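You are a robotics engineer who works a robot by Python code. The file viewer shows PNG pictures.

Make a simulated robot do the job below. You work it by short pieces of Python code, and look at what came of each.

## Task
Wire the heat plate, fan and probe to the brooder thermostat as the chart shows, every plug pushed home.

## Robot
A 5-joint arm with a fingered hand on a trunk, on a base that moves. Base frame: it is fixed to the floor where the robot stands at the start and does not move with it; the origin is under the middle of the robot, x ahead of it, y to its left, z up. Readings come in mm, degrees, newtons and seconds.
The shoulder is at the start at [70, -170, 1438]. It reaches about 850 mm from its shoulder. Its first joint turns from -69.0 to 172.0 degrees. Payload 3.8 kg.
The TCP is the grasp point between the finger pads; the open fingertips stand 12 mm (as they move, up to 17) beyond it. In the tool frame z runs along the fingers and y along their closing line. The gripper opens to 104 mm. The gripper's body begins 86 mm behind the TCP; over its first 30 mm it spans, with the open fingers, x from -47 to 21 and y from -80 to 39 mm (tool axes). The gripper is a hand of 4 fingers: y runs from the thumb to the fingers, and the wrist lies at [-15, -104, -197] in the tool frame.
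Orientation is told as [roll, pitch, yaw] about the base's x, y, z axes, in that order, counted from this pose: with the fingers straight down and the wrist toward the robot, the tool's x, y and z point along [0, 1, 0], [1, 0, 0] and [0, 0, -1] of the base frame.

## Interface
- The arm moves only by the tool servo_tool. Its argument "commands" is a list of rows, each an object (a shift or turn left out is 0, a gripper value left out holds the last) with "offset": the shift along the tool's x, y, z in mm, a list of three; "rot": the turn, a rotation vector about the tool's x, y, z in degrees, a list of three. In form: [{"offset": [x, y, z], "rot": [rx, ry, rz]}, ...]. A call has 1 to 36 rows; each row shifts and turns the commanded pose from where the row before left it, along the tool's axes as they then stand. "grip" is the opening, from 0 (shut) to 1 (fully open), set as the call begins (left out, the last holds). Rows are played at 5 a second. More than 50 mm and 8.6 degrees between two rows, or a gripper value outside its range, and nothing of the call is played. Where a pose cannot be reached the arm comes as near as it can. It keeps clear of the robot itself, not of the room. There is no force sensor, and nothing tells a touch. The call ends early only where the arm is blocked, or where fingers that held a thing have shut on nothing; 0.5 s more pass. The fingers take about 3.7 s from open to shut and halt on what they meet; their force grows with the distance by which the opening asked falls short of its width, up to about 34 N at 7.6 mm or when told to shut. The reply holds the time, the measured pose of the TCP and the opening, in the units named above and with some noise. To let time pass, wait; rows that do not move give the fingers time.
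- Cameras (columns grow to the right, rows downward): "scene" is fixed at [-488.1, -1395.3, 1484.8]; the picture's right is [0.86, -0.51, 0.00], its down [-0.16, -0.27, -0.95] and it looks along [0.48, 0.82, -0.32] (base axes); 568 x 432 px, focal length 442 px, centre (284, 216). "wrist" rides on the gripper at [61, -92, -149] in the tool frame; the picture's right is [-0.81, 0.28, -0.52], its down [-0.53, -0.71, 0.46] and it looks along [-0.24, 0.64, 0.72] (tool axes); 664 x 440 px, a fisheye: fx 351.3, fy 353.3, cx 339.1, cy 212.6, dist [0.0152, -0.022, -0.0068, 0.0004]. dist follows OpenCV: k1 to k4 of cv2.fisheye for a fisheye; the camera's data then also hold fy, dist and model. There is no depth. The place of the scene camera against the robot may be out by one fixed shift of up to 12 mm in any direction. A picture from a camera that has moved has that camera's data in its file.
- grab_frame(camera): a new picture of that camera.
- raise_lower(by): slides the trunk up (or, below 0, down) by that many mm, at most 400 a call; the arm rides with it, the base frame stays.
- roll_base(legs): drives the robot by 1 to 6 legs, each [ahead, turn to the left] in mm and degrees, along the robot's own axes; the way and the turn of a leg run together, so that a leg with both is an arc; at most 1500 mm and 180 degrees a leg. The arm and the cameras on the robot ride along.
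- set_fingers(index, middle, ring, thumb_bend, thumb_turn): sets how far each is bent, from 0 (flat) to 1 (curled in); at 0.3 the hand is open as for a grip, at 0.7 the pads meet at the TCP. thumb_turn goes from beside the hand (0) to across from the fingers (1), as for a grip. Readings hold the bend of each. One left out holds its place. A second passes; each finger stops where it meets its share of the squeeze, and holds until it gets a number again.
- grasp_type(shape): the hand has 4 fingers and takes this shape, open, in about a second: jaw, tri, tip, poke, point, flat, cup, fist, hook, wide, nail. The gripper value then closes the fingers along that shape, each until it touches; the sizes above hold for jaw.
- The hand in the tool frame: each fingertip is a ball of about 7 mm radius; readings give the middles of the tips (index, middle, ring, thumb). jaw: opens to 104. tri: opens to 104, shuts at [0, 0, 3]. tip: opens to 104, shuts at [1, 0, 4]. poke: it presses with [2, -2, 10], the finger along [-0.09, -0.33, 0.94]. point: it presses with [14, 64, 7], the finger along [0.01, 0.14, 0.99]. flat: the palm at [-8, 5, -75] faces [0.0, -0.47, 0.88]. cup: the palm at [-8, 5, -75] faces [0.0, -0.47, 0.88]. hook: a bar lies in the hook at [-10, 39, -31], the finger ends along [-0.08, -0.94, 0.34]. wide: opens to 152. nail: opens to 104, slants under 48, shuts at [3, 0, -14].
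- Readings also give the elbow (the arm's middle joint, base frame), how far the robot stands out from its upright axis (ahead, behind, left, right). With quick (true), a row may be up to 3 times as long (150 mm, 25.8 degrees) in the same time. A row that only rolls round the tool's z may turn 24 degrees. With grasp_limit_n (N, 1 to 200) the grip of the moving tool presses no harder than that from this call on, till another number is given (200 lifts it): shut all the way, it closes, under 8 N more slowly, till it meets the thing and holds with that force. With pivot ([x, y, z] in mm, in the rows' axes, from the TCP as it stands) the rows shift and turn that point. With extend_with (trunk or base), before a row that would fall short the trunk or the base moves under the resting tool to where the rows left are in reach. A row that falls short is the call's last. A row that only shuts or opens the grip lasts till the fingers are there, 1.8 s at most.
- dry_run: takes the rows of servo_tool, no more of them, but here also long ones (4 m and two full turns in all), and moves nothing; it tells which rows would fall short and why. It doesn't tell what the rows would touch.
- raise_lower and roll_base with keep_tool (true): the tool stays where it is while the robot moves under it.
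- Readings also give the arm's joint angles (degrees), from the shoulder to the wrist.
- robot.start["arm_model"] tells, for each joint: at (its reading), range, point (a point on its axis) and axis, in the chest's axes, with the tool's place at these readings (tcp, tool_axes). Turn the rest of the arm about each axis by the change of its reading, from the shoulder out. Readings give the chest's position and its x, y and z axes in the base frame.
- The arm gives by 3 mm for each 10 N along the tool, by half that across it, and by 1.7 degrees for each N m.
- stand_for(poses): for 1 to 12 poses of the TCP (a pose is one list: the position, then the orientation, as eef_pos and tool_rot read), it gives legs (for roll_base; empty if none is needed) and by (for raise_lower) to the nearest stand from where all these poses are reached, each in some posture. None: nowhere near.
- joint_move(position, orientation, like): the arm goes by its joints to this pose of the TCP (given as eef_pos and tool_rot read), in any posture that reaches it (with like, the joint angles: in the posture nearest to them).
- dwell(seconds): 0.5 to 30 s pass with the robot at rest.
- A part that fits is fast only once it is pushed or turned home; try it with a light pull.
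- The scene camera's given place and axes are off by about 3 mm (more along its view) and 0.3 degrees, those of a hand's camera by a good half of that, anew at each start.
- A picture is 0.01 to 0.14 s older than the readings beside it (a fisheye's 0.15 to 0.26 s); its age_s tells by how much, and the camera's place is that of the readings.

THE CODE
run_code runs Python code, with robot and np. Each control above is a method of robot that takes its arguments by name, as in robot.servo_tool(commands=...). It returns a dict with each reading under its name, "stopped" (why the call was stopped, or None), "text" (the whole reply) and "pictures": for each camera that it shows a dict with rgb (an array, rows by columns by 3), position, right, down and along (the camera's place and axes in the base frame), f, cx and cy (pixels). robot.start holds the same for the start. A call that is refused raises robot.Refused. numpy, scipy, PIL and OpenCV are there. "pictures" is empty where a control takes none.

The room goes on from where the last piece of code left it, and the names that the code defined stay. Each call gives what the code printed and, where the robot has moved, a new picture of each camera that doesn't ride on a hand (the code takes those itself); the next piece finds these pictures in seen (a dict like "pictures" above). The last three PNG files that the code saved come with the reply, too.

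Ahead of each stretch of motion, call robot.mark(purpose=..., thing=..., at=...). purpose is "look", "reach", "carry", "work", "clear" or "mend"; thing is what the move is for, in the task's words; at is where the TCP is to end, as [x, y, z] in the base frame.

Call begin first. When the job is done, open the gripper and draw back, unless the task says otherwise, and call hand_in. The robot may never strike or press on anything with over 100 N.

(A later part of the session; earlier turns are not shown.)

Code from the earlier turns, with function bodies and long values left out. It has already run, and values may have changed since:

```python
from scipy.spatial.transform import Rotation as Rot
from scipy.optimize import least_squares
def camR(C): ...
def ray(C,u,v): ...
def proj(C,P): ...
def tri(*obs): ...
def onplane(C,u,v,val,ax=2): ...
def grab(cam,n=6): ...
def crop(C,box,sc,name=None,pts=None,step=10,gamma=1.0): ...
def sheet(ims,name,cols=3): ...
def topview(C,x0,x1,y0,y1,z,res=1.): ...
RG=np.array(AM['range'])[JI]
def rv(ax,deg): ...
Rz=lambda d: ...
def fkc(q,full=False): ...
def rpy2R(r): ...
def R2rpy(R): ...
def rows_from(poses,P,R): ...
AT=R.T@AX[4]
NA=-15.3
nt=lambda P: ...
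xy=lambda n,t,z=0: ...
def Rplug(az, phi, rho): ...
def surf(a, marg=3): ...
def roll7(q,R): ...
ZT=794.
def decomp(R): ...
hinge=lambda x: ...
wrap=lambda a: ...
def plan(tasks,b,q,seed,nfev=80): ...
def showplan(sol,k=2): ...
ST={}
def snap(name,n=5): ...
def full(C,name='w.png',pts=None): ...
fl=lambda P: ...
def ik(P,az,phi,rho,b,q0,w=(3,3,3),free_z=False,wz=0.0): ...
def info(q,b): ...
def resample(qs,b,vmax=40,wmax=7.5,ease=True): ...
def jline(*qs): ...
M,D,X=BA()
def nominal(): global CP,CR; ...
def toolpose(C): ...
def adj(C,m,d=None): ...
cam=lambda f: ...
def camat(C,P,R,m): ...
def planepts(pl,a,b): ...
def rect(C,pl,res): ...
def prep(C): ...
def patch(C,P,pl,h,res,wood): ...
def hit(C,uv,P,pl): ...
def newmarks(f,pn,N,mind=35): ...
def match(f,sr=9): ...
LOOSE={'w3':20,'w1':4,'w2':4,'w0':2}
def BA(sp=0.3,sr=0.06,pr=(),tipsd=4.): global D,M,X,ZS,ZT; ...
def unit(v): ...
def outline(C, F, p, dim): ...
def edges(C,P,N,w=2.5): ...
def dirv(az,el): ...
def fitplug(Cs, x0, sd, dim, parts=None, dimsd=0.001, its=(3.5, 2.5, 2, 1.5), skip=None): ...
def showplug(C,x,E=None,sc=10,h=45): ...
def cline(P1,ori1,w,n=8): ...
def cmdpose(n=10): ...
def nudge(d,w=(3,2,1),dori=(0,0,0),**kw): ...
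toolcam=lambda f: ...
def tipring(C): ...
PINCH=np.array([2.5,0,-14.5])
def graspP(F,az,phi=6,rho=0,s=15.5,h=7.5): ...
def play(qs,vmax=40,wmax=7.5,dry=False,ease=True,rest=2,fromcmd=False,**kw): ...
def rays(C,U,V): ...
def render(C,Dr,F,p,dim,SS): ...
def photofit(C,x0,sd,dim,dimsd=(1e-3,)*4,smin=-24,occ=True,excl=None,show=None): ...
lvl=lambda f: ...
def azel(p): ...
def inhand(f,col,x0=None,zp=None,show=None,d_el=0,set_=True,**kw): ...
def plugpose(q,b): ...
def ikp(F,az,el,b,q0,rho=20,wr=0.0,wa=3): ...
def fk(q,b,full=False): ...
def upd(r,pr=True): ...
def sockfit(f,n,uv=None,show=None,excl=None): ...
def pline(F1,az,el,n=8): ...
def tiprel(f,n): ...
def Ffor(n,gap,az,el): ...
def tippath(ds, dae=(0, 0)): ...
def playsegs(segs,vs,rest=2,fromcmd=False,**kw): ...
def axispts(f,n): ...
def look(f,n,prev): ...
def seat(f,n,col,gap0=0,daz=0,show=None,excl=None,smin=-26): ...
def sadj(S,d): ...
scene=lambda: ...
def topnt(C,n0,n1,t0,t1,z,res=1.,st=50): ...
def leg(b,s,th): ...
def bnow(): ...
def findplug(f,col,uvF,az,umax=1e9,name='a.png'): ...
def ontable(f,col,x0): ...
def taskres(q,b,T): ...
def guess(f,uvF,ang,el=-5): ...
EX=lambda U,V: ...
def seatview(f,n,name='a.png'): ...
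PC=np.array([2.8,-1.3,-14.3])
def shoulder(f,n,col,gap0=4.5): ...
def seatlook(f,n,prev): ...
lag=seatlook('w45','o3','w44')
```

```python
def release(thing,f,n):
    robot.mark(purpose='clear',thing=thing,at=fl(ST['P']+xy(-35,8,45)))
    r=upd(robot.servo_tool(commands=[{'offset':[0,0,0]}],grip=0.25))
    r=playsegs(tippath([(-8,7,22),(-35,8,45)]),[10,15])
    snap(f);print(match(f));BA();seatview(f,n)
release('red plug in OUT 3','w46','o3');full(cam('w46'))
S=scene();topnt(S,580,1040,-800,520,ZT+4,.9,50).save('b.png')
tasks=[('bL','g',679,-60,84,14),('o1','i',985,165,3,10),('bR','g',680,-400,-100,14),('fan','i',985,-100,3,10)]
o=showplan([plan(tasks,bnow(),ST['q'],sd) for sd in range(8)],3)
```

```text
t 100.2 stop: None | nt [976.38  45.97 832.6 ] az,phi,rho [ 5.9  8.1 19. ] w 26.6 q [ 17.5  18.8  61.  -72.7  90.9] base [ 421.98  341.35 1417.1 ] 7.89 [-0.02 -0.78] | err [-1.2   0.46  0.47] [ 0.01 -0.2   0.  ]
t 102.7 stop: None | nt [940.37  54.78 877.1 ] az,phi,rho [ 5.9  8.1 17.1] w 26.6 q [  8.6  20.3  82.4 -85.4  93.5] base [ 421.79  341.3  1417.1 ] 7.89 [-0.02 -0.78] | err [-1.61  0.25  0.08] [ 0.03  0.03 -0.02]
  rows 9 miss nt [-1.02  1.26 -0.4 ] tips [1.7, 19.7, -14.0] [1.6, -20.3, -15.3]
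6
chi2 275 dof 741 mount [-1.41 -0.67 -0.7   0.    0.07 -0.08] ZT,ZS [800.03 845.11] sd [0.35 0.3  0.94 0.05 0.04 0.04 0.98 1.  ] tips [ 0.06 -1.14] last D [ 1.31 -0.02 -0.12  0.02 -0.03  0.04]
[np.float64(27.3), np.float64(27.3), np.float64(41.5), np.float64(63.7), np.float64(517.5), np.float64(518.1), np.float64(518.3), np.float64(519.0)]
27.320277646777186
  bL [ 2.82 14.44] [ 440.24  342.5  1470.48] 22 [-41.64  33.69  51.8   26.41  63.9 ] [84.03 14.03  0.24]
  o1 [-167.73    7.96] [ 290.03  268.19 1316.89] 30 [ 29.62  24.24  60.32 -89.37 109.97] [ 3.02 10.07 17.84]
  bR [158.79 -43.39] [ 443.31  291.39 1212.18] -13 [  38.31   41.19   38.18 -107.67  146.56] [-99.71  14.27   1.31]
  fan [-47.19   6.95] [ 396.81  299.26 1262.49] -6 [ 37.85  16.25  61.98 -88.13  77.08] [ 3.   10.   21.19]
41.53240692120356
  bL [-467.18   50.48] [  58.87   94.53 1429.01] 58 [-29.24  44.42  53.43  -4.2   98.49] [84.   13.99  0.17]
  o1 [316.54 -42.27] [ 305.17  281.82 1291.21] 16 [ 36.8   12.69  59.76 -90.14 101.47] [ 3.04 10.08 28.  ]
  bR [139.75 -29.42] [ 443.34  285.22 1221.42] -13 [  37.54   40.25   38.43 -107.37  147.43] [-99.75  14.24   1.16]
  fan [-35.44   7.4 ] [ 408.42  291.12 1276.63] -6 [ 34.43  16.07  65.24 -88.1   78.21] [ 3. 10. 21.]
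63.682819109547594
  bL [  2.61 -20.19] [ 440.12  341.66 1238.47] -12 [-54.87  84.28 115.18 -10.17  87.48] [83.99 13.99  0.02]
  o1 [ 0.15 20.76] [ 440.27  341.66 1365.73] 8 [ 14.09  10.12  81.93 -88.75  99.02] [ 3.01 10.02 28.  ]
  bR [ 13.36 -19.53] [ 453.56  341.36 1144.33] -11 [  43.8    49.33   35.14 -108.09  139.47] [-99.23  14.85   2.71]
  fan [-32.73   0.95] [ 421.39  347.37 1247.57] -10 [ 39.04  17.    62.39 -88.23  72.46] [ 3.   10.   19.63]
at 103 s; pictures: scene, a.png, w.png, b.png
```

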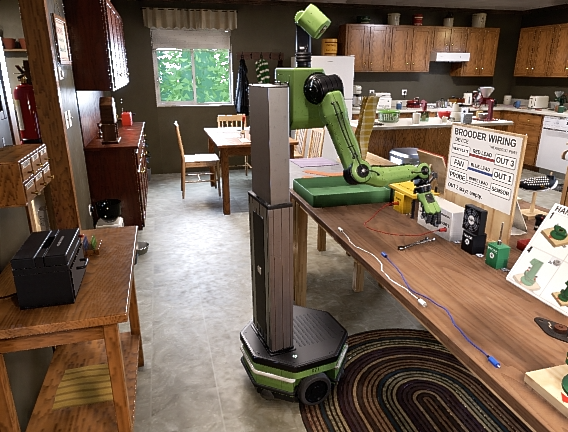

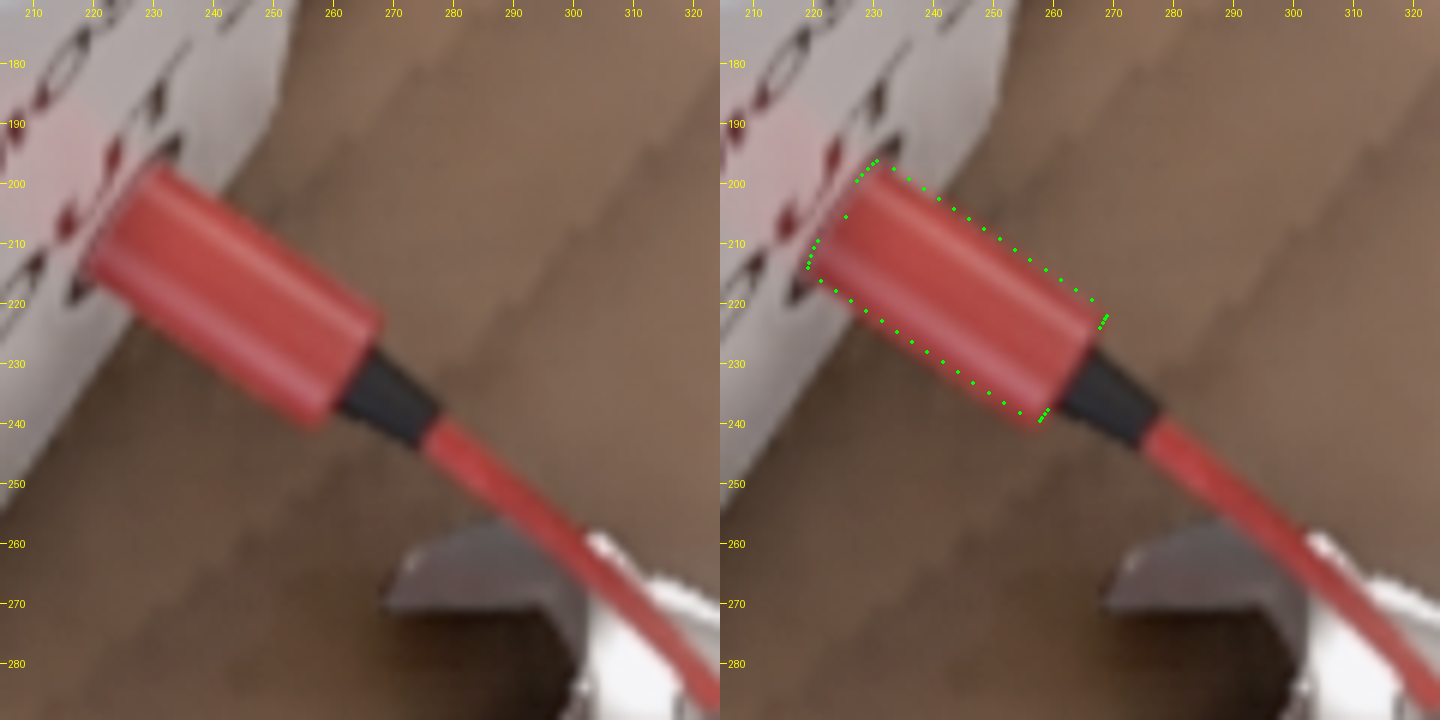

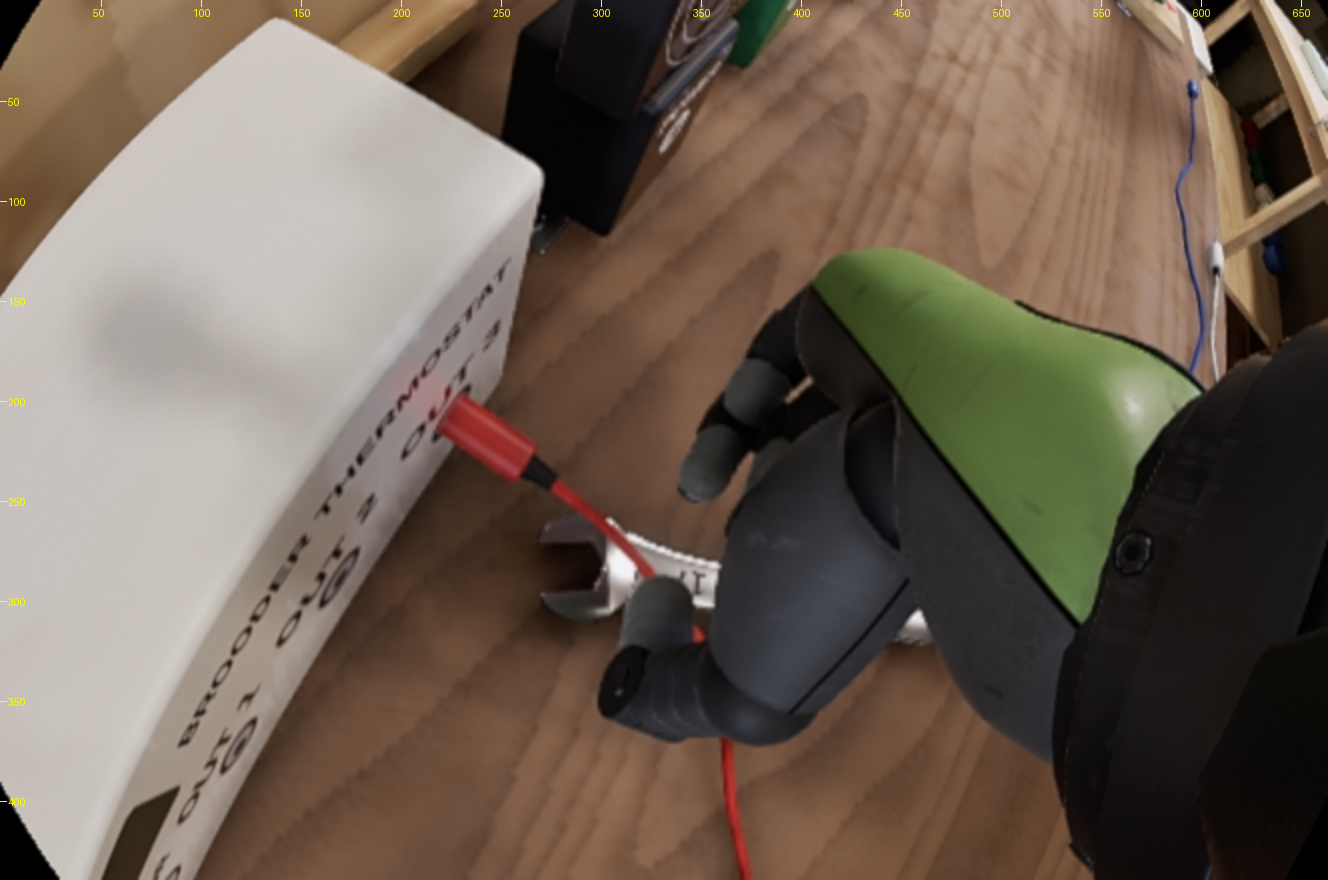

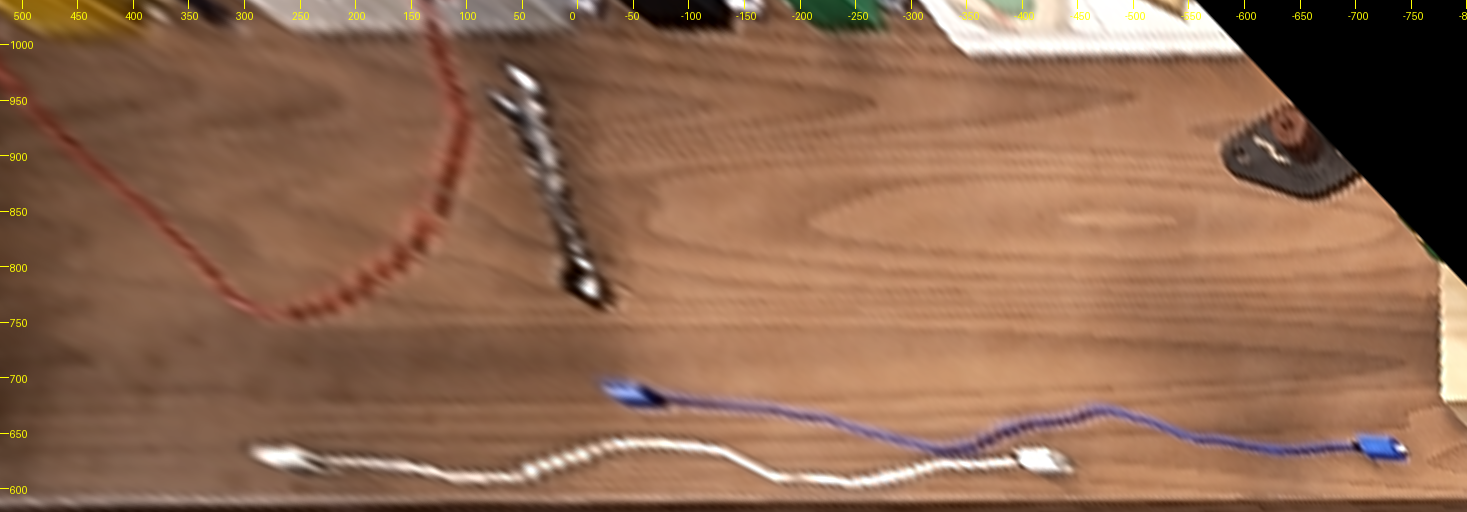

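```python
tasks=[('bL','g',684,-57,82,13),('o1','i',985,165,3,10),('bR','g',655,-340,-100,12),('fan','i',985,-100,3,10)]
o=showplan([plan(tasks,bnow(),ST['q'],sd) for sd in range(8)],3)
lg,b1,q1=o[0][1:];b1=leg(ST['b'],*lg);b1[3]=o[0][2][3];Gp=xy(684,-57,ZT+7)-Rplug(NA+82,13,0)@PINCH
print(ik(Gp,82,13,0,b1,q1,free_z=True))
for h in (0,30,70): q=ik(Gp+[0,0,h],82,13,0,b1,q1,w=(3,1,2));print(info(q,b1))
for s in np.linspace(0,1,7): print(info(ST['q']+(q-ST['q'])*s,np.r_[ST['b'][:3],b1[3:]]))
```

```text
[np.float64(11.7), np.float64(11.7), np.float64(11.7), np.float64(456.1), np.float64(456.6), np.float64(457.3), np.float64(457.5), np.float64(457.6)]
11.72652257194474
  bL [-75.45   9.18] [ 363.94  325.47 1398.57] 17 [-46.33  46.32  81.05   1.6   73.67] [81.99 12.99  0.  ]
  o1 [-29.71  -1.38] [ 335.44  317.08 1337.38] 16 [ 29.7   14.47  61.96 -85.64 101.39] [ 3.   10.   25.57]
  bR [106.82 -32.24] [ 440.85  316.31 1269.41] -17 [  33.77   35.16   39.78 -105.75  149.16] [-99.92  12.08   0.34]
  fan [-14.08   6.95] [ 427.14  319.5  1270.8 ] -10 [ 35.35  15.34  65.09 -88.    74.75] [ 3.   10.   20.95]
456.14662485954466
  bL [ 10.04 -82.03] [ 445.23  336.74 1275.46] -74 [ 16.04 -28.82  78.12 -89.82 -53.98] [81.57 11.25 10.6 ]
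  o1 [-5.52 82.9 ] [ 440.98  339.46 1367.96] 9 [ 13.8   10.15  81.88 -88.48  99.36] [ 3.01 10.01 28.  ]
  bR [  1.45 -24.97] [ 442.41  339.37 1240.24] -16 [  36.36   38.09   38.94 -106.74  146.18] [-99.82  12.19   0.75]
  fan [-18.69   4.98] [ 424.26  343.8  1250.31] -11 [ 39.36  15.67  61.89 -88.22  72.07] [ 3.  10.  20.7]
457.2500175851736
  bL [ 10.02 -82.03] [ 445.22  336.74 1275.51] -74 [ 16.04 -28.82  78.1  -89.81 -53.98] [81.57 11.25 10.6 ]
  o1 [-5.3  83.77] [ 441.13  339.33 1404.02] 10 [ 13.6   10.26  74.75 -81.31 100.22] [ 3. 10. 28.]
  bR [  1.32 -25.84] [ 442.43  339.25 1240.56] -16 [  36.34   38.06   38.94 -106.71  146.21] [-99.82  12.19   0.76]
  fan [-16.43   6.31] [ 426.44  342.96 1257.  ] -10 [ 37.2   16.97  63.77 -87.84  73.14] [ 3.   10.   19.47]
[ -47.65   49.39   83.89   -0.85   76.78 1382.55]
q [-44.68  45.7   81.03  -0.95  71.75] nt [684.11 -56.18 792.35] ori [81.74 11.29 -1.28] elbow [ 398.  -91. 1208.]
q [-50.38  53.1   86.29  -0.83  81.56] nt [684.12 -56.18 822.33] ori [82.28 14.35  1.57] elbow [ 413. -116. 1245.]
q [-60.23  68.59 100.43 -17.96  94.03] nt [684.17 -56.16 862.26] ori [82.16  6.03  8.93] elbow [ 468. -146. 1311.]
q [  8.6  20.3  82.4 -85.4  93.5] nt [940.37  54.78 858.48] ori [ 5.93  8.14 17.07] elbow [ 609.   77. 1090.]
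q [ -2.87  28.35  85.4  -74.16  93.59] nt [894.17 -23.73 838.4 ] ori [11.53  9.63  8.72] elbow [ 553.   26. 1100.]
q [-14.34  36.4   88.41 -62.92  93.68] nt [851.21 -83.07 836.16] ori [20.08  9.32  1.83] elbow [ 505.  -22. 1127.]
q [-25.82  44.45  91.41 -51.68  93.76] nt [ 813.61 -118.87  843.41] ori [31.37  7.45 -2.25] elbow [ 470.  -63. 1168.]
q [-37.29  52.5   94.42 -40.44  93.85] nt [ 778.76 -129.97  852.32] ori [44.66  5.09 -2.48] elbow [ 452.  -98. 1216.]
q [-48.76  60.54  97.42 -29.2   93.94] nt [ 740.69 -118.4   858.41] ori [58.78  4.01  1.47] elbow [ 450. -124. 1266.]
q [-60.23  68.59 100.43 -17.96  94.03] nt [692.66 -88.84 862.26] ori [72.98  6.03  8.93] elbow [ 465. -143. 1311.]
at 103 s; pictures: none, as the robot has not moved
```

```python
def arch(q0,q1,b,lift,n=5):
    z0,z1=fk(q0,b)[0][2],fk(q1,b)[0][2];qs=[q0]
    for s in np.linspace(0,1,n+2)[1:-1]:
        qm=q0+(q1-q0)*s;z=z0+(z1-z0)*s+lift*np.sin(np.pi*s)
        qs.append(least_squares(lambda q:np.r_[(q-qm),(fk(q,b)[0][2]-z)*5,(fk(q,b)[0]-fk(qm,b)[0])[:2]*.15,hinge(RG[:,0]+4-q)*20,hinge(q-RG[:,1]+4)*20],qm).x)
    return jline(*qs,q1)
def showpath(qs,b=None):
    for q in np.array(qs)[np.linspace(0,len(qs)-1,7).astype(int)]: print('  ',info(q,ST['b'] if b is None else b))
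robot.mark(purpose='reach',thing='blue lead, plug for OUT 1',at=fl(Gp))
r=upd(robot.roll_base(legs=[[-95,9]]))
xz=ik(Gp,82,13,0,ST['b'],q1,free_z=True);bb=ST['b'].copy();bb[3]=min(xz[5],ST['b'][3]-30);print(xz);q=ik(Gp+[0,0,18],82,13,0,bb,xz[:5],w=(3,1,2))
qs=arch(ST['q'],q,ST['b'],15);showpath(qs)
r=play(qs,fromcmd=True,grip=0.2)
snap('w47');print(match('w47'));BA();full(cam('w47'))
```

```text
t 104.5 stop: None | nt [884.25 114.8  874.9 ] az,phi,rho [14.8  8.1 17.2] w 26.6 q [  8.3  20.3  82.5 -85.2  93.7] base [ 327.73  317.53 1416.8 ] 16.81 [ 0.02 -0.74] | err [ 0.12 -0.4   0.17] [0.09 0.04 0.05]
[ -48.23   52.95   88.4    -4.85   80.14 1363.89]
   q [  8.3  20.3  82.5 -85.2  93.7] nt [884.25 114.8  874.9 ] ori [14.76  8.14 17.11] elbow [ 554.   85. 1108.]
   q [ -0.29  28.15  86.91 -73.23  92.51] nt [883.25  46.98 880.26] ori [23.15 13.84  8.39] elbow [ 521.   31. 1119.]
   q [-10.17  36.06  89.66 -60.15  91.45] nt [867.71  -8.18 883.9 ] ori [33.15 15.38  0.45] elbow [ 487.  -21. 1142.]
   q [-20.39  43.36  91.04 -46.81  90.4 ] nt [841.71 -44.32 884.25] ori [44.91 14.02 -4.5 ] elbow [ 459.  -64. 1175.]
   q [-30.73  49.8   91.68 -33.24  89.32] nt [805.76 -61.36 880.65] ori [57.92 12.01 -5.62] elbow [ 439.  -97. 1213.]
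   q [-41.21  55.14  91.97 -19.45  88.19] nt [755.92 -62.35 873.37] ori [70.95 11.57 -3.02] elbow [ 425. -121. 1251.]
   q [-52.03  58.67  91.76  -5.8   86.85] nt [684.13 -56.18 863.4 ] ori [82.36 13.9   2.55] elbow [ 414. -137. 1284.]
14 rows DRY: would fall short: row 8 (row 8: the arm can't take that pose from this posture; short by 14.0 mm and 4.0 degrees; no clear posture reaches the last pose from here; with extend_with the robot looks for a place from which the rows are in reach)
fingertips at the last pose, as now bent (base frame): [[663.0, -244.0, 877.0], [635.0, -253.0, 907.0], [626.0, -268.0, 912.0], [626.0, -229.0, 879.0]]
19
chi2 878 dof 779 mount [-1.14 -0.82 -0.91 -0.03  0.07 -0.  ] ZT,ZS [800.06 844.95] sd [0.32 0.29 0.94 0.05 0.04 0.04 0.97 0.99] tips [ 0.45 -1.22] last D [ 1.79  6.49  0.89 -0.5  -0.02 -0.01]
at 104 s; pictures: scene, w.png
```

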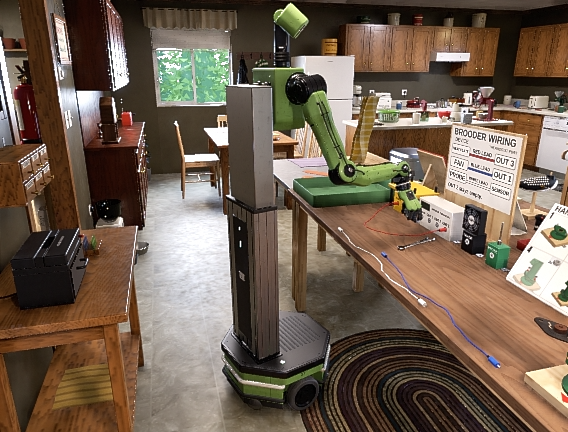

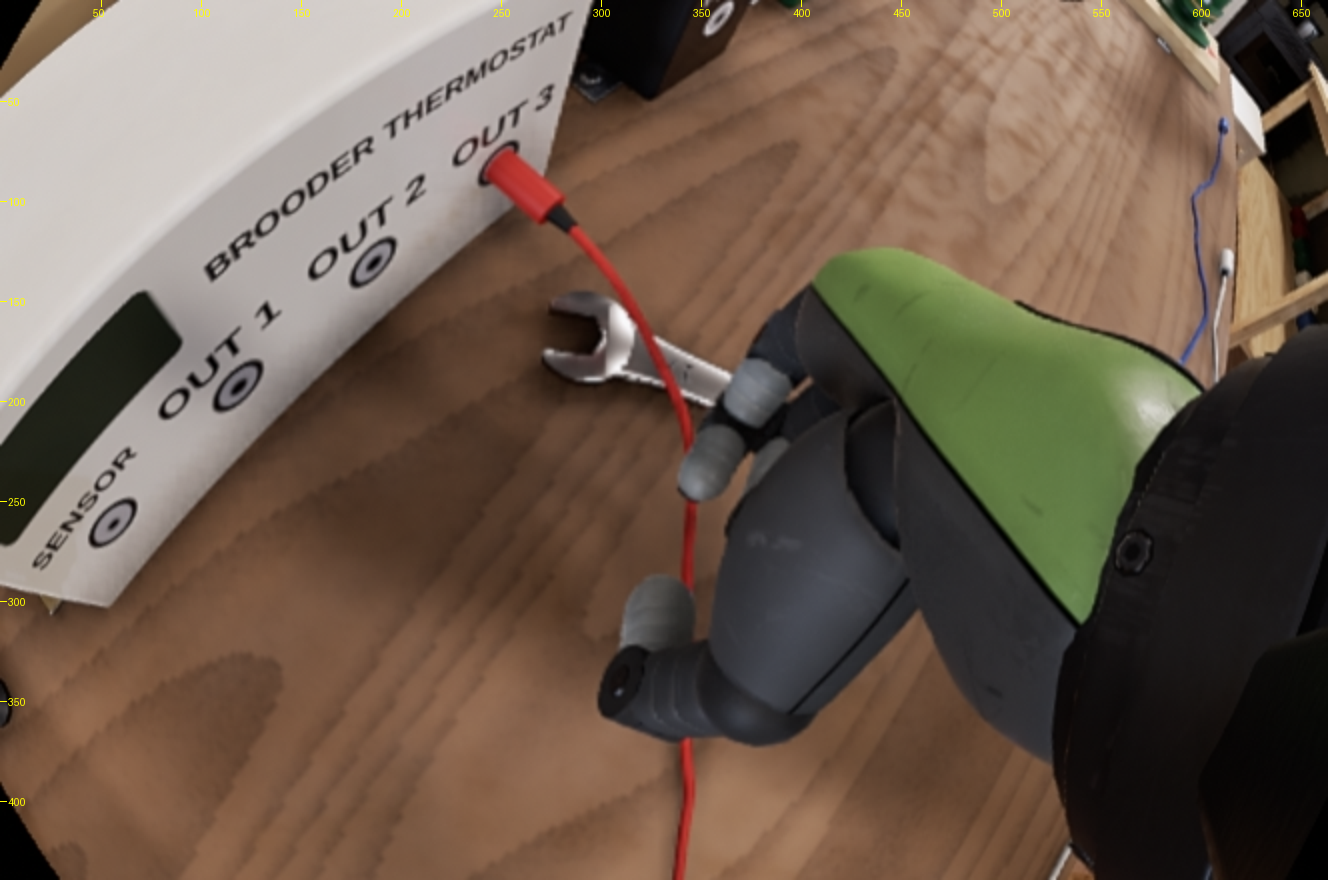

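```python
LOOSE['w47']=30;BA();match('w47');print([sockfit('w47',n) for n in ['sens','o1','o2']]);BA(pr=['sens','o1'])
for v,w in [(40,7.5),(35,6.5),(30,5),(20,3.5)]: play(qs,v,w,dry=True,fromcmd=True)
qs2=jline(ST['q'],q);showpath(qs2);play(qs2,dry=True,fromcmd=True)
```

```text
chi2 305 dof 779 mount [-1.19 -0.53 -0.8  -0.02  0.08 -0.04] ZT,ZS [800.18 845.12] sd [0.34 0.29 0.94 0.05 0.04 0.04 0.98 0.99] tips [ 0.18 -0.83] last D [ 2.19  6.87  1.25 -0.52 -0.02 -0.07]
[('w47', 'sens', array([-0.07, -0.08]), np.float64(8.2)), ('w47', 'o1', array([-0.09,  0.29]), np.float64(7.4)), ('w47', 'o2', array([-0.05, -0.35]), np.float64(8.9))]
chi2 287 dof 787 mount [-1.3  -0.57 -0.74 -0.01  0.07 -0.06] ZT,ZS [800.06 845.02] sd [0.33 0.29 0.94 0.05 0.04 0.04 0.97 0.99] tips [ 0.14 -0.98] last D [ 2.31  6.89  1.41 -0.49  0.02 -0.1 ]
  o1 [1014.01  165.18  845.01] [[0.0, 0.1], [0.1, 0.0], [0.0, -0.0], [-0.0, -0.0], [-0.0, -0.0], [0.0, 0.0], [-0.0, 0.0]]
  sens [1013.8   225.19  845.08] [[0.1, -0.1], [-0.0, 0.1], [-0.0, -0.0], [-0.0, -0.0], [-0.0, 0.0], [-0.0, -0.0], [-0.0, 0.0]]
14 rows DRY: would fall short: row 8 (row 8: the arm can't take that pose from this posture; short by 14.0 mm and 4.0 degrees; no clear posture reaches the last pose from here; with extend_with the robot looks for a place from which the rows are in reach)
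fingertips at the last pose, as now bent (base frame): [[663.0, -244.0, 877.0], [635.0, -253.0, 907.0], [626.0, -268.0, 912.0], [626.0, -229.0, 879.0]]
16 rows DRY: would fall short: row 10 (row 10: the arm can't take that pose from this posture; short by 23.0 mm and 6.0 degrees; no clear posture reaches the last pose from here; with extend_with the robot looks for a place from which the rows are in reach)
fingertips at the last pose, as now bent (base frame): [[663.0, -244.0, 877.0], [635.0, -252.0, 907.0], [626.0, -268.0, 912.0], [626.0, -228.0, 880.0]]
19 rows DRY: would fall short: row 12 (row 12: the arm can't take that pose from this posture; short by 18.0 mm and 5.0 degrees; no clear posture reaches the last pose from here; with extend_with the robot looks for a place from which the rows are in reach)
fingertips at the last pose, as now bent (base frame): [[663.0, -244.0, 877.0], [635.0, -253.0, 907.0], [626.0, -268.0, 912.0], [626.0, -229.0, 880.0]]
26 rows DRY: would fall short: row 17 (row 17: the arm can't take that pose from this posture; short by 14.0 mm and 3.0 degrees; no clear posture reaches the last pose from here; with extend_with the robot looks for a place from which the rows are in reach)
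fingertips at the last pose, as now bent (base frame): [[663.0, -244.0, 877.0], [635.0, -252.0, 907.0], [626.0, -268.0, 912.0], [626.0, -228.0, 879.0]]
   q [  8.3  20.3  82.5 -85.2  93.7] nt [884.25 114.8  874.9 ] ori [14.76  8.14 17.11] elbow [ 554.   85. 1108.]
   q [ -0.98  26.2   83.93 -72.98  92.65] nt [861.68  51.63 851.85] ori [21.31 10.94 10.64] elbow [ 514.   40. 1113.]
   q [-11.81  33.09  85.59 -58.73  91.42] nt [832.23  -7.67 840.71] ori [31.04 12.36  4.01] elbow [ 473.  -10. 1133.]
   q [-21.09  38.99  87.01 -46.52  90.36] nt [805.13 -42.84 840.46] ori [41.2  12.28 -0.03] elbow [ 444.  -48. 1160.]
   q [-31.92  45.88  88.68 -32.26  89.14] nt [770.06 -64.32 845.96] ori [54.78 11.59 -2.01] elbow [ 421.  -86. 1200.]
   q [-41.2   51.78  90.1  -20.05  88.08] nt [734.68 -67.18 852.97] ori [67.35 11.61 -1.1 ] elbow [ 412. -113. 1239.]
   q [-52.03  58.67  91.76  -5.8   86.85] nt [684.13 -56.18 863.4 ] ori [82.36 13.9   2.55] elbow [ 414. -137. 1284.]
14 rows DRY: would fall short: row 9 (row 9: the arm can't take that pose from this posture; short by 23.0 mm and 7.0 degrees; no clear posture reaches the last pose from here; with extend_with the robot looks for a place from which the rows are in reach)
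fingertips at the last pose, as now bent (base frame): [[663.0, -244.0, 877.0], [635.0, -253.0, 907.0], [626.0, -268.0, 912.0], [625.0, -228.0, 880.0]]
at 104 s; pictures: scene
```

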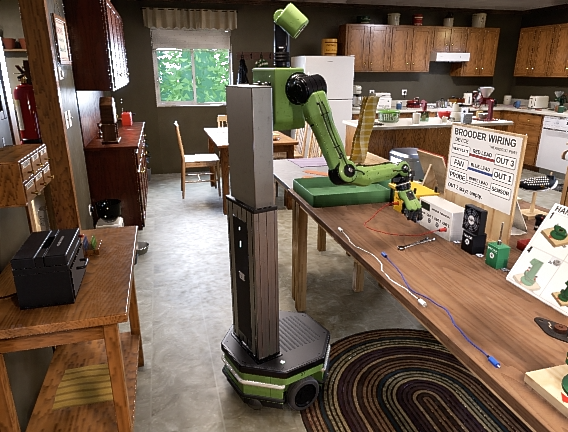

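```python
Pc,Rc=cmdpose()
def drytest(qs,v=30,w=5,b=None):
    b=ST['b'];qq=resample(qs,b,v,w,False)
    while len(qq)>36: v*=1.2;w*=1.2;qq=resample(qs,b,v,w,False)
    t=robot.dry_run(commands=rows_from([fk(q,b) for q in qq],Pc,Rc))['text']
    if 'every row' in t: return 'ok'
    k=int(t.split('row ')[1].split()[0].strip(','));return qq[k-1].round(),t.split('\n')[0][18:170]
for qt in [[-55,30,85,-20,90],[-55,45,85,-20,90],[-55,60,85,-20,90],[-55,60,85,-70,90],[-55,80,85,-50,90],[-55,100,110,-50,90],[-10,50,85,0,90],[-20,45,85,20,90],[-55,60,50,-20,90],[-55,60,120,-20,90]]: print(qt,drytest(jline(ST['q'],qt)))
```

```text
[-55, 30, 85, -20, 90] ok
[-55, 45, 85, -20, 90] ok
[-55, 60, 85, -20, 90] (array([-47.,  55.,  85., -28.,  90.]), "row 14 (row 14: the arm can't take that pose from this posture; short by 11.0 mm and 2.0 degrees; no clear posture reaches the last pose from here; with")
[-55, 60, 85, -70, 90] ok
[-55, 80, 85, -50, 90] ok
[-55, 100, 110, -50, 90] (array([-40.,  81., 103., -59.,  91.]), "row 17, 18 (row 17: the arm can't take that pose from this posture; short by 7.0 mm and 5.0 degrees; no clear posture reaches the last pose from here; w")
[-10, 50, 85, 0, 90] (array([ -6.,  43.,  84., -19.,  91.]), "row 13 (row 13: the arm can't take that pose from this posture; short by 7.0 mm and 3.0 degrees; the last pose is in reach with the trunk moved by 50.0 ")
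[-20, 45, 85, 20, 90] (array([-12.,  38.,  84.,  -8.,  91.]), "row 13 (row 13: the arm can't take that pose from this posture; short by 14.0 mm and 5.0 degrees; no clear posture reaches the last pose from here; with")
[-55, 60, 50, -20, 90] ok
[-55, 60, 120, -20, 90] (array([-36.,  48., 109., -40.,  91.]), "row 11 (row 11: the arm can't take that pose from this posture; short by 10.0 mm and 2.0 degrees; no clear posture reaches the last pose from here; with")
at 104 s; pictures: scene
```

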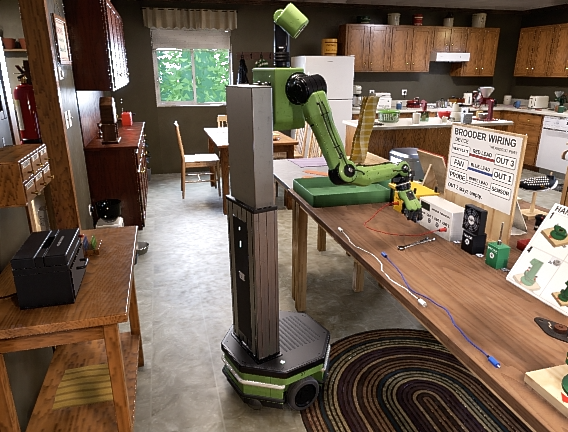

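```python
bump=np.sin(np.linspace(0,np.pi,len(qs)))[:,None]
for j in range(5):
    for a in (-8,8):
        d=np.zeros(5);d[j]=a;print(j,a,str(drytest(qs+bump*d,40,7.5))[:130])
for qq in ([-47,55,85,-28,90],[-40,81,103,-59,91],[-6,43,84,-19,91],[-12,38,84,-8,91],[-36,48,109,-40,91],[-27,47,91,-38,90],[-20,38,109,-66,78],[17,18,61,-72,90]):
    qq=np.array(qq,float);P_,R_=fkc(qq);J=[]
    for d in np.eye(5)*.01: P2,R2=fkc(qq+d);J.append(np.r_[(P2-P_)/1000,Rot.from_matrix(R2@R_.T).as_rotvec()]/np.radians(.01))
    U_,s_,_=np.linalg.svd(np.array(J).T);print(qq,P_,s_,U_[:,5],R_.T@U_[3:,5])
```

```text
0 -8 (array([-41.,  52.,  92., -28.,  89.]), "row 9 (row 9: the arm can't take that pose from this posture; short by 8.0 mm and 3.0 deg
0 8 (array([-31.,  53.,  92., -25.,  89.]), "row 9 (row 9: the arm can't take that pose from this posture; short by 39.0 mm and 7.0 de
1 -8 (array([-41.,  51.,  92., -19.,  88.]), "row 8 (row 8: the arm can't take that pose from this posture; short by 26.0 mm and 7.0 de
1 8 (array([-33.,  57.,  92., -31.,  89.]), "row 9, 13 (row 9: the arm can't take that pose from this posture; short by 30.0 mm and 7.
2 -8 (array([-37.,  53.,  86., -25.,  89.]), "row 9 (row 9: the arm can't take that pose from this posture; short by 11.0 mm and 4.0 de
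2 8 (array([-31.,  50.,  99., -33.,  89.]), "row 8 (row 8: the arm can't take that pose from this posture; short by 12.0 mm and 2.0 de
3 -8 (array([-38.,  54.,  92., -29.,  89.]), "row 9 (row 9: the arm can't take that pose from this posture; short by 11.0 mm and 3.0 de
3 8 (array([-30.,  49.,  92., -27.,  89.]), "row 8 (row 8: the arm can't take that pose from this posture; short by 11.0 mm and 2.0 de
4 -8 (array([-33.,  51.,  92., -30.,  83.]), "row 8 (row 8: the arm can't take that pose from this posture; short by 11.0 mm and 2.0 de
4 8 (array([-37.,  53.,  92., -25.,  94.]), "row 8 (row 8: the arm can't take that pose from this posture; short by 26.0 mm and 7.0 de
[-47.  55.  85. -28.  90.] [ 181.29 -559.68 -583.06] [1.72 1.4  0.96 0.2  0.12] [ 0.71 -0.41 -0.24  0.34  0.39 -0.05] [ 0.52 -0.05  0.01]
[-40.  81. 103. -59.  91.] [ 367.53 -610.6  -387.02] [1.53 1.39 1.18 0.19 0.03] [ 0.3  -0.16  0.78  0.35  0.35 -0.16] [ 0.52  0.03 -0.03]
[ -6.  43.  84. -19.  91.] [ 542.97 -469.46 -424.7 ] [1.79 1.42 0.8  0.22 0.14] [ 0.71 -0.43  0.13  0.26  0.36  0.33] [ 0.55 -0.03  0.01]
[-12.  38.  84.  -8.  91.] [ 508.54 -410.67 -466.9 ] [1.81 1.44 0.7  0.23 0.16] [ 0.78 -0.31 -0.14  0.2   0.31  0.37] [ 0.52 -0.01 -0.  ]
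[-36.  48. 109. -40.  91.] [ 340.71 -398.34 -509.6 ] [1.74 1.41 0.82 0.19 0.12] [ 0.82 -0.22 -0.    0.3   0.42  0.12] [ 0.52 -0.08  0.03]
[-27.  47.  91. -38.  90.] [ 352.45 -499.9  -543.79] [1.77 1.39 0.9  0.21 0.12] [ 0.56 -0.51  0.27  0.44  0.38  0.11] [ 0.59 -0.04  0.01]
[-20.  38. 109. -66.  78.] [ 380.86 -405.32 -499.4 ] [1.79 1.34 0.84 0.2  0.16] [ 0.08 -0.69  0.51  0.45  0.2   0.14] [ 0.49  0.1  -0.08]
[ 17.  18.  61. -72.  90.] [ 499.57 -358.98 -597.95] [1.9  1.26 0.99 0.35 0.11] [-0.39 -0.66  0.32  0.54 -0.1   0.08] [ 0.55  0.05 -0.04]
at 104 s; pictures: scene
```

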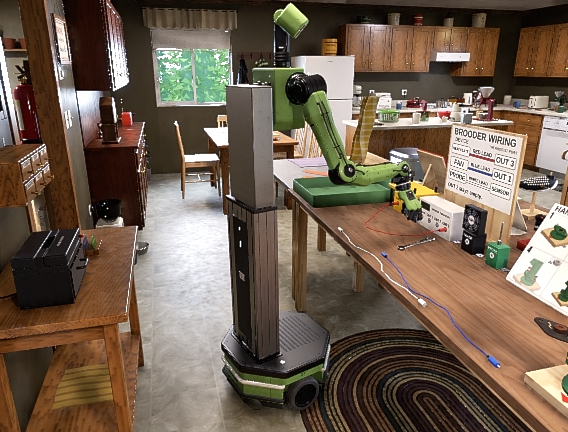

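```python
def rowsok(rows):
    t=robot.dry_run(commands=rows)['text'];return 'ok' if 'every row' in t else t.split('\n')[0][18:200]
print(nt(Pc),np.array(decomp(Rc)),nt(ST['P']),np.array(decomp(ST['R'])))
qq=resample(qs,ST['b'],40,7.5)
for nm,b in [('tilt',ST['b']),('upright',bnow()),('chest upright',np.r_[ST['b'][:4],0,0])]:
    print(nm,nt(fk(ST['q'],b)[0]),rowsok(rows_from([fk(q_,b) for q_ in qq],Pc,Rc)))
print('relative',rowsok(rows_from([fk(q_,b) for q_ in qq],*fk(ST['q'],b))))
for k in (0,1,3):
    for a in (-4,4):
        b=ST['b'].copy();b[k]+=a;print(k,a,rowsok(rows_from([fk(q_,b) for q_ in qq],Pc,Rc))[:100])
```

```text
[883.85 115.97 876.23] [14.74  7.97 16.94] [884.25 114.8  874.9 ] [14.8  8.1 17.2]
tilt [884.25 114.8  874.9 ] row 8 (row 8: the arm can't take that pose from this posture; short by 14.0 mm and 4.0 degrees; no clear posture reaches the last pose from here; with extend_with the robot looks for
upright [895.09 119.16 866.48] row 12 (row 12: the arm can't take that pose from this posture; short by 17.0 mm and 3.0 degrees; no clear posture reaches the last pose from here; it does with the tool turned by [-
chest upright [877.56 112.59 868.94] row 8 (row 8: the arm can't take that pose from this posture; short by 14.0 mm and 4.0 degrees; no clear posture reaches the last pose from here; with extend_with the robot looks for
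relative row 8 (row 8: the arm can't take that pose from this posture; short by 14.0 mm and 4.0 degrees; no clear posture reaches the last pose from here; with extend_with the robot looks for
0 -4 row 8 (row 8: the arm can't take that pose from this posture; short by 14.0 mm and 4.0 degrees; no c
0 4 row 9 (row 9: the arm can't take that pose from this posture; short by 11.0 mm and 2.0 degrees; no c
1 -4 row 9 (row 9: the arm can't take that pose from this posture; short by 28.0 mm and 7.0 degrees; no c
1 4 row 8 (row 8: the arm can't take that pose from this posture; short by 14.0 mm and 4.0 degrees; no c
3 -4 row 9 (row 9: the arm can't take that pose from this posture; short by 28.0 mm and 7.0 degrees; no c
3 4 row 8, 12 (row 8: the arm can't take that pose from this posture; short by 14.0 mm and 4.0 degrees;
at 104 s; pictures: scene
```

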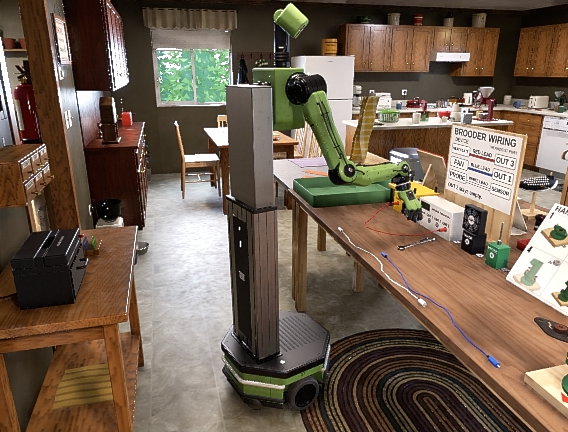

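```python
def normal(qv,b):
    P_,R_=fk(qv,b);J=[]
    for d in np.eye(5)*.01: P2,R2=fk(qv+d,b);J.append(np.r_[(P2-P_)/1000,Rot.from_matrix(R2@R_.T).as_rotvec()]/np.radians(.01))
    u=np.linalg.svd(np.array(J).T)[0][:,5];u=u*np.sign(u[3:]@fk(qv,b)[1]@np.cross(AT,[0,0,0])+u[3]);return u/np.linalg.norm(u[:3])
b=ST['b'];allq=[ST['q']]+list(qq);PROBE=[]
for k in (0,2,4,5,6,7):
    u=normal(allq[k],b);P_,R_=fk(allq[k],b);out=[]
    for sg in (1,-1):
        t=robot.dry_run(commands=rows_from([fk(q_,b) for q_ in allq[:k+1]]+[(P_+sg*u[:3]*d,R_) for d in np.arange(1,25,1.)],Pc,Rc))['text']
        out.append(sg*(int(t.split('row ')[1].split()[0].strip(','))-k-1.5) if 'would' in t else None)
    PROBE.append((allq[k],u,out));print(k,allq[k],u,out)
```

```text
0 [  8.3  20.3  82.5 -85.2  93.7] [-0.38 -0.86  0.34  0.58 -0.06  0.1 ] [10.5, -16.5]
2 [  1.29  26.77  86.27 -75.4   92.71] [-0.33 -0.82  0.46  0.56  0.    0.15] [9.5, -14.5]
4 [ -9.64  35.65  89.56 -60.84  91.5 ] [-0.11 -0.78  0.62  0.57  0.16  0.19] [15.5, -13.5]
5 [-15.34  39.86  90.48 -53.39  90.91] [ 0.1  -0.76  0.65  0.59  0.27  0.19] [20.5, -12.5]
6 [-21.06  43.8   91.1  -45.94  90.33] [ 0.39 -0.71  0.58  0.59  0.4   0.17] [None, -11.5]
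7 [-26.74  47.44  91.49 -38.49  89.74] [ 0.71 -0.6   0.35  0.53  0.49  0.15] [None, -6.5]
at 104 s; pictures: scene
```

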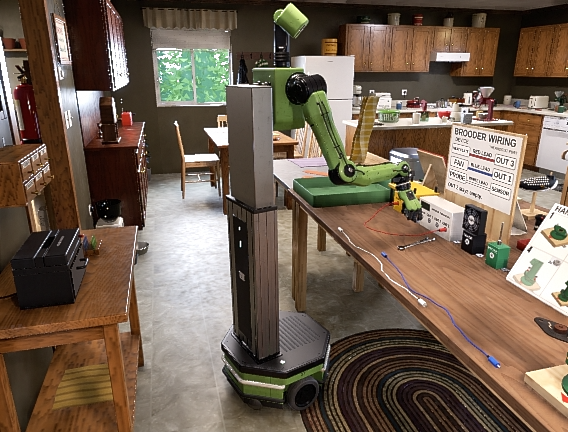

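```python
def project(poses,qq,bp,frac=1.):
    out=[]
    for (P_,R_),q_ in zip(poses,qq):
        def res(x):
            P2,R2=fk(x,bp);return np.r_[(P2-P_)*3,Rot.from_matrix(R2@R_.T).as_rotvec(degrees=True)]
        R2=fk(least_squares(res,q_).x,bp)[1];out.append((P_,Rot.from_rotvec(Rot.from_matrix(R2@R_.T).as_rotvec()*frac).as_matrix()@R_))
    return out
def play(qs,vmax=40,wmax=7.5,dry=False,ease=True,rest=2,fromcmd=False,**kw):
    b=ST['b'];qq=resample(qs,b,vmax,wmax,ease);ps=[fk(q,b) for q in qq];st=cmdpose() if fromcmd else fk(qs[0],b)
    for frac in ((0,.5,1.) if fromcmd else (0,)):
        rows=rows_from(project(ps,qq,bnow()+[0,0,0,6],frac) if frac else ps,*st)+[{'offset':[0,0,0]}]*rest;ok=rowsok(rows)
        if ok=='ok': break
    if dry or ok!='ok': print(len(rows),'rows DRY:',frac,ok);return None
    r=upd(robot.servo_tool(commands=rows,**kw));print('  rows',len(rows),'frac',frac,'miss nt',nt(ST['P']-fk(qq[-1],b)[0]));return r
r=play(qs,fromcmd=True,grip=0.2)
snap('w48');print(match('w48'));BA();full(cam('w48'))
```

```text
t 107.2 stop: None | nt [723.61 -57.08 873.5 ] az,phi,rho [75.5 12.2  0.1] w 21.3 q [-47.3  58.6  94.  -15.4  90.1] base [ 327.02  319.   1416.5 ] 16.8 [-0.01 -0.77] | err [-1.22 -0.86 -0.8 ] [ 0.13 -0.08 -0.04]
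  rows 14 frac 0.5 miss nt [39.48 -0.9  10.1 ]
13
chi2 308 dof 813 mount [-1.32 -0.55 -0.83 -0.01  0.09 -0.06] ZT,ZS [800.23 845.17] sd [0.3  0.28 0.93 0.05 0.03 0.04 0.95 0.97] tips [-0.11 -0.9 ] last D [ 0.14 -0.2   0.23 -0.09 -0.04 -0.03]
at 107 s; pictures: scene, w.png
```

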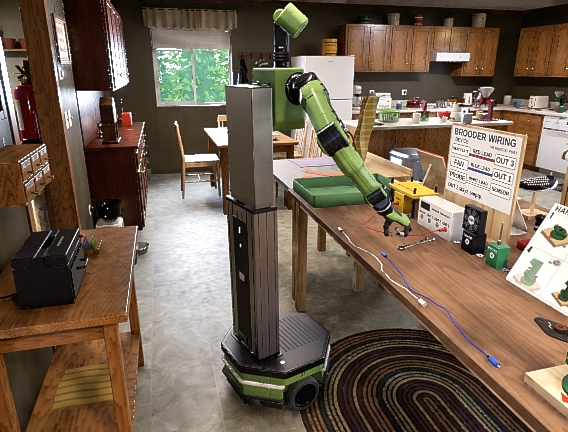

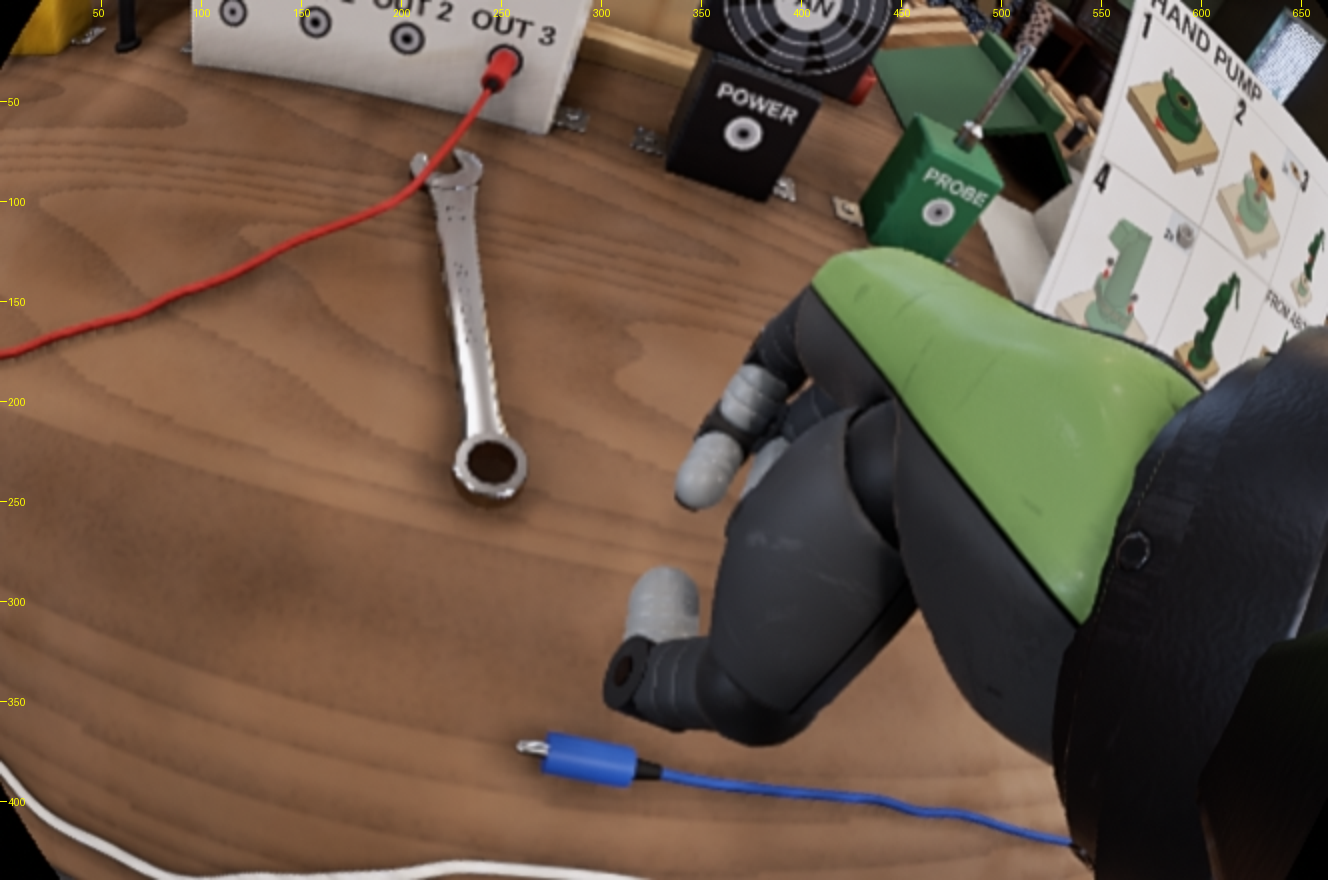

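```python
print(r['text']);Pc,Rc=cmdpose();print(nt(Pc),np.array(decomp(Rc)))
sh=[];print(sockfit('w48','probe',(469,106),sh),sockfit('w48','fan',show=sh),sockfit('w48','o2',show=sh));newmarks('w48','tab',10,30);[match(f) for f in ['w0','w34','w35','w46','w47']];BA(pr=['probe','fan'])
xb=findplug('w48','b',(272.5,375.5),82)
C=cam('w48');print([nt(onplane(C,*u,ZT+2.5)).round(1) for u in [(230,432),(280,436),(310,439)]])
print('fan base',nt(onplane(C,332.5,85,ZT)),nt(onplane(C,382,100.5,ZT)))
G=graspP(xb[:3],xb[3],13,0,15,7);print(nt(G));xz=ik(G,xb[3]-NA,13,0,ST['b'],ST['q'],free_z=True);print(xz)
```

```text
t: 107.2
eef_pos: [682.9, -246.0, 873.5]
tool_rot: [12.2, 0.1, -29.8]
gripper_width: 21.3
shape: nail
bend: [0.72, 0.93, 0.95, 0.5, 1.0]
fingertips: [[1.7, 18.7, -14.4], [-9.1, -4.3, -47.1], [-25.2, -6.7, -54.5], [2.0, -19.3, -14.9]]
joint angles: [-47.3, 58.6, 0.0, 94.0, 0.0, -15.4, 90.1]
elbow: [389.7, -242.8, 1273.7]
out of reach, approached as far as the arm can: row 11 (row 11: the arm can't take that pose from this posture; short by 30.0 mm and 5.0 degrees)
joints allow a turn about the tool's z of: [10.0, 0.0]
trunk travel left (down, up): [-867.0, 73.0]
robot x, y, heading: [419.2, 222.0, 1.4]
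stands out: [305.0, 275.0, 309.0, 544.0]
chest position: [399.6, 221.4, 1416.5]
chest axes: [[0.9996, 0.0261, 0.0135], [-0.0261, 0.9997, -0.0002], [-0.0135, -0.0002, 0.9999]]
[732.8  -59.28 866.91] [75.65 12.08  0.34]
('w48', 'probe', array([0.55, 0.23]), np.float64(4.3)) ('w48', 'fan', array([-0.43, -0.19]), np.float64(6.0)) ('w48', 'o2', array([-0.26, -0.11]), np.float64(5.1))
chi2 317 dof 835 mount [-1.14 -0.42 -0.78 -0.03  0.11 -0.06] ZT,ZS [800.17 845.1 ] sd [0.28 0.26 0.93 0.04 0.03 0.03 0.94 0.96] tips [ 0.08 -0.69] last D [ 0.23 -0.09  0.27 -0.11 -0.05 -0.02]
  fan [1014.75 -100.12  844.91] [[0.1, -0.0], [-0.0, -0.0], [0.0, 0.0], [0.0, 0.1], [-0.0, -0.0]]
  probe [1014.76 -239.97  845.1 ] [[0.0, -0.0]]
edge [681.09 -42.89 807.17] 86.70756906342352 0.15873582585061216 | photo [680.83 -43.22 807.17] 87.00962981630032 1.429857802699181
[array([640.6, -20.9, 802.7]), array([642.4, -52. , 802.7]), array([642.2, -71.4, 802.7])]
fan base [1018.96  -67.05  800.17] [1021.42 -134.6   800.17]
[680.09 -57.37 792.48]
[ -50.6    56.28   88.73   -1.1    79.71 1353.25]
at 107 s; pictures: scene, a.png
```

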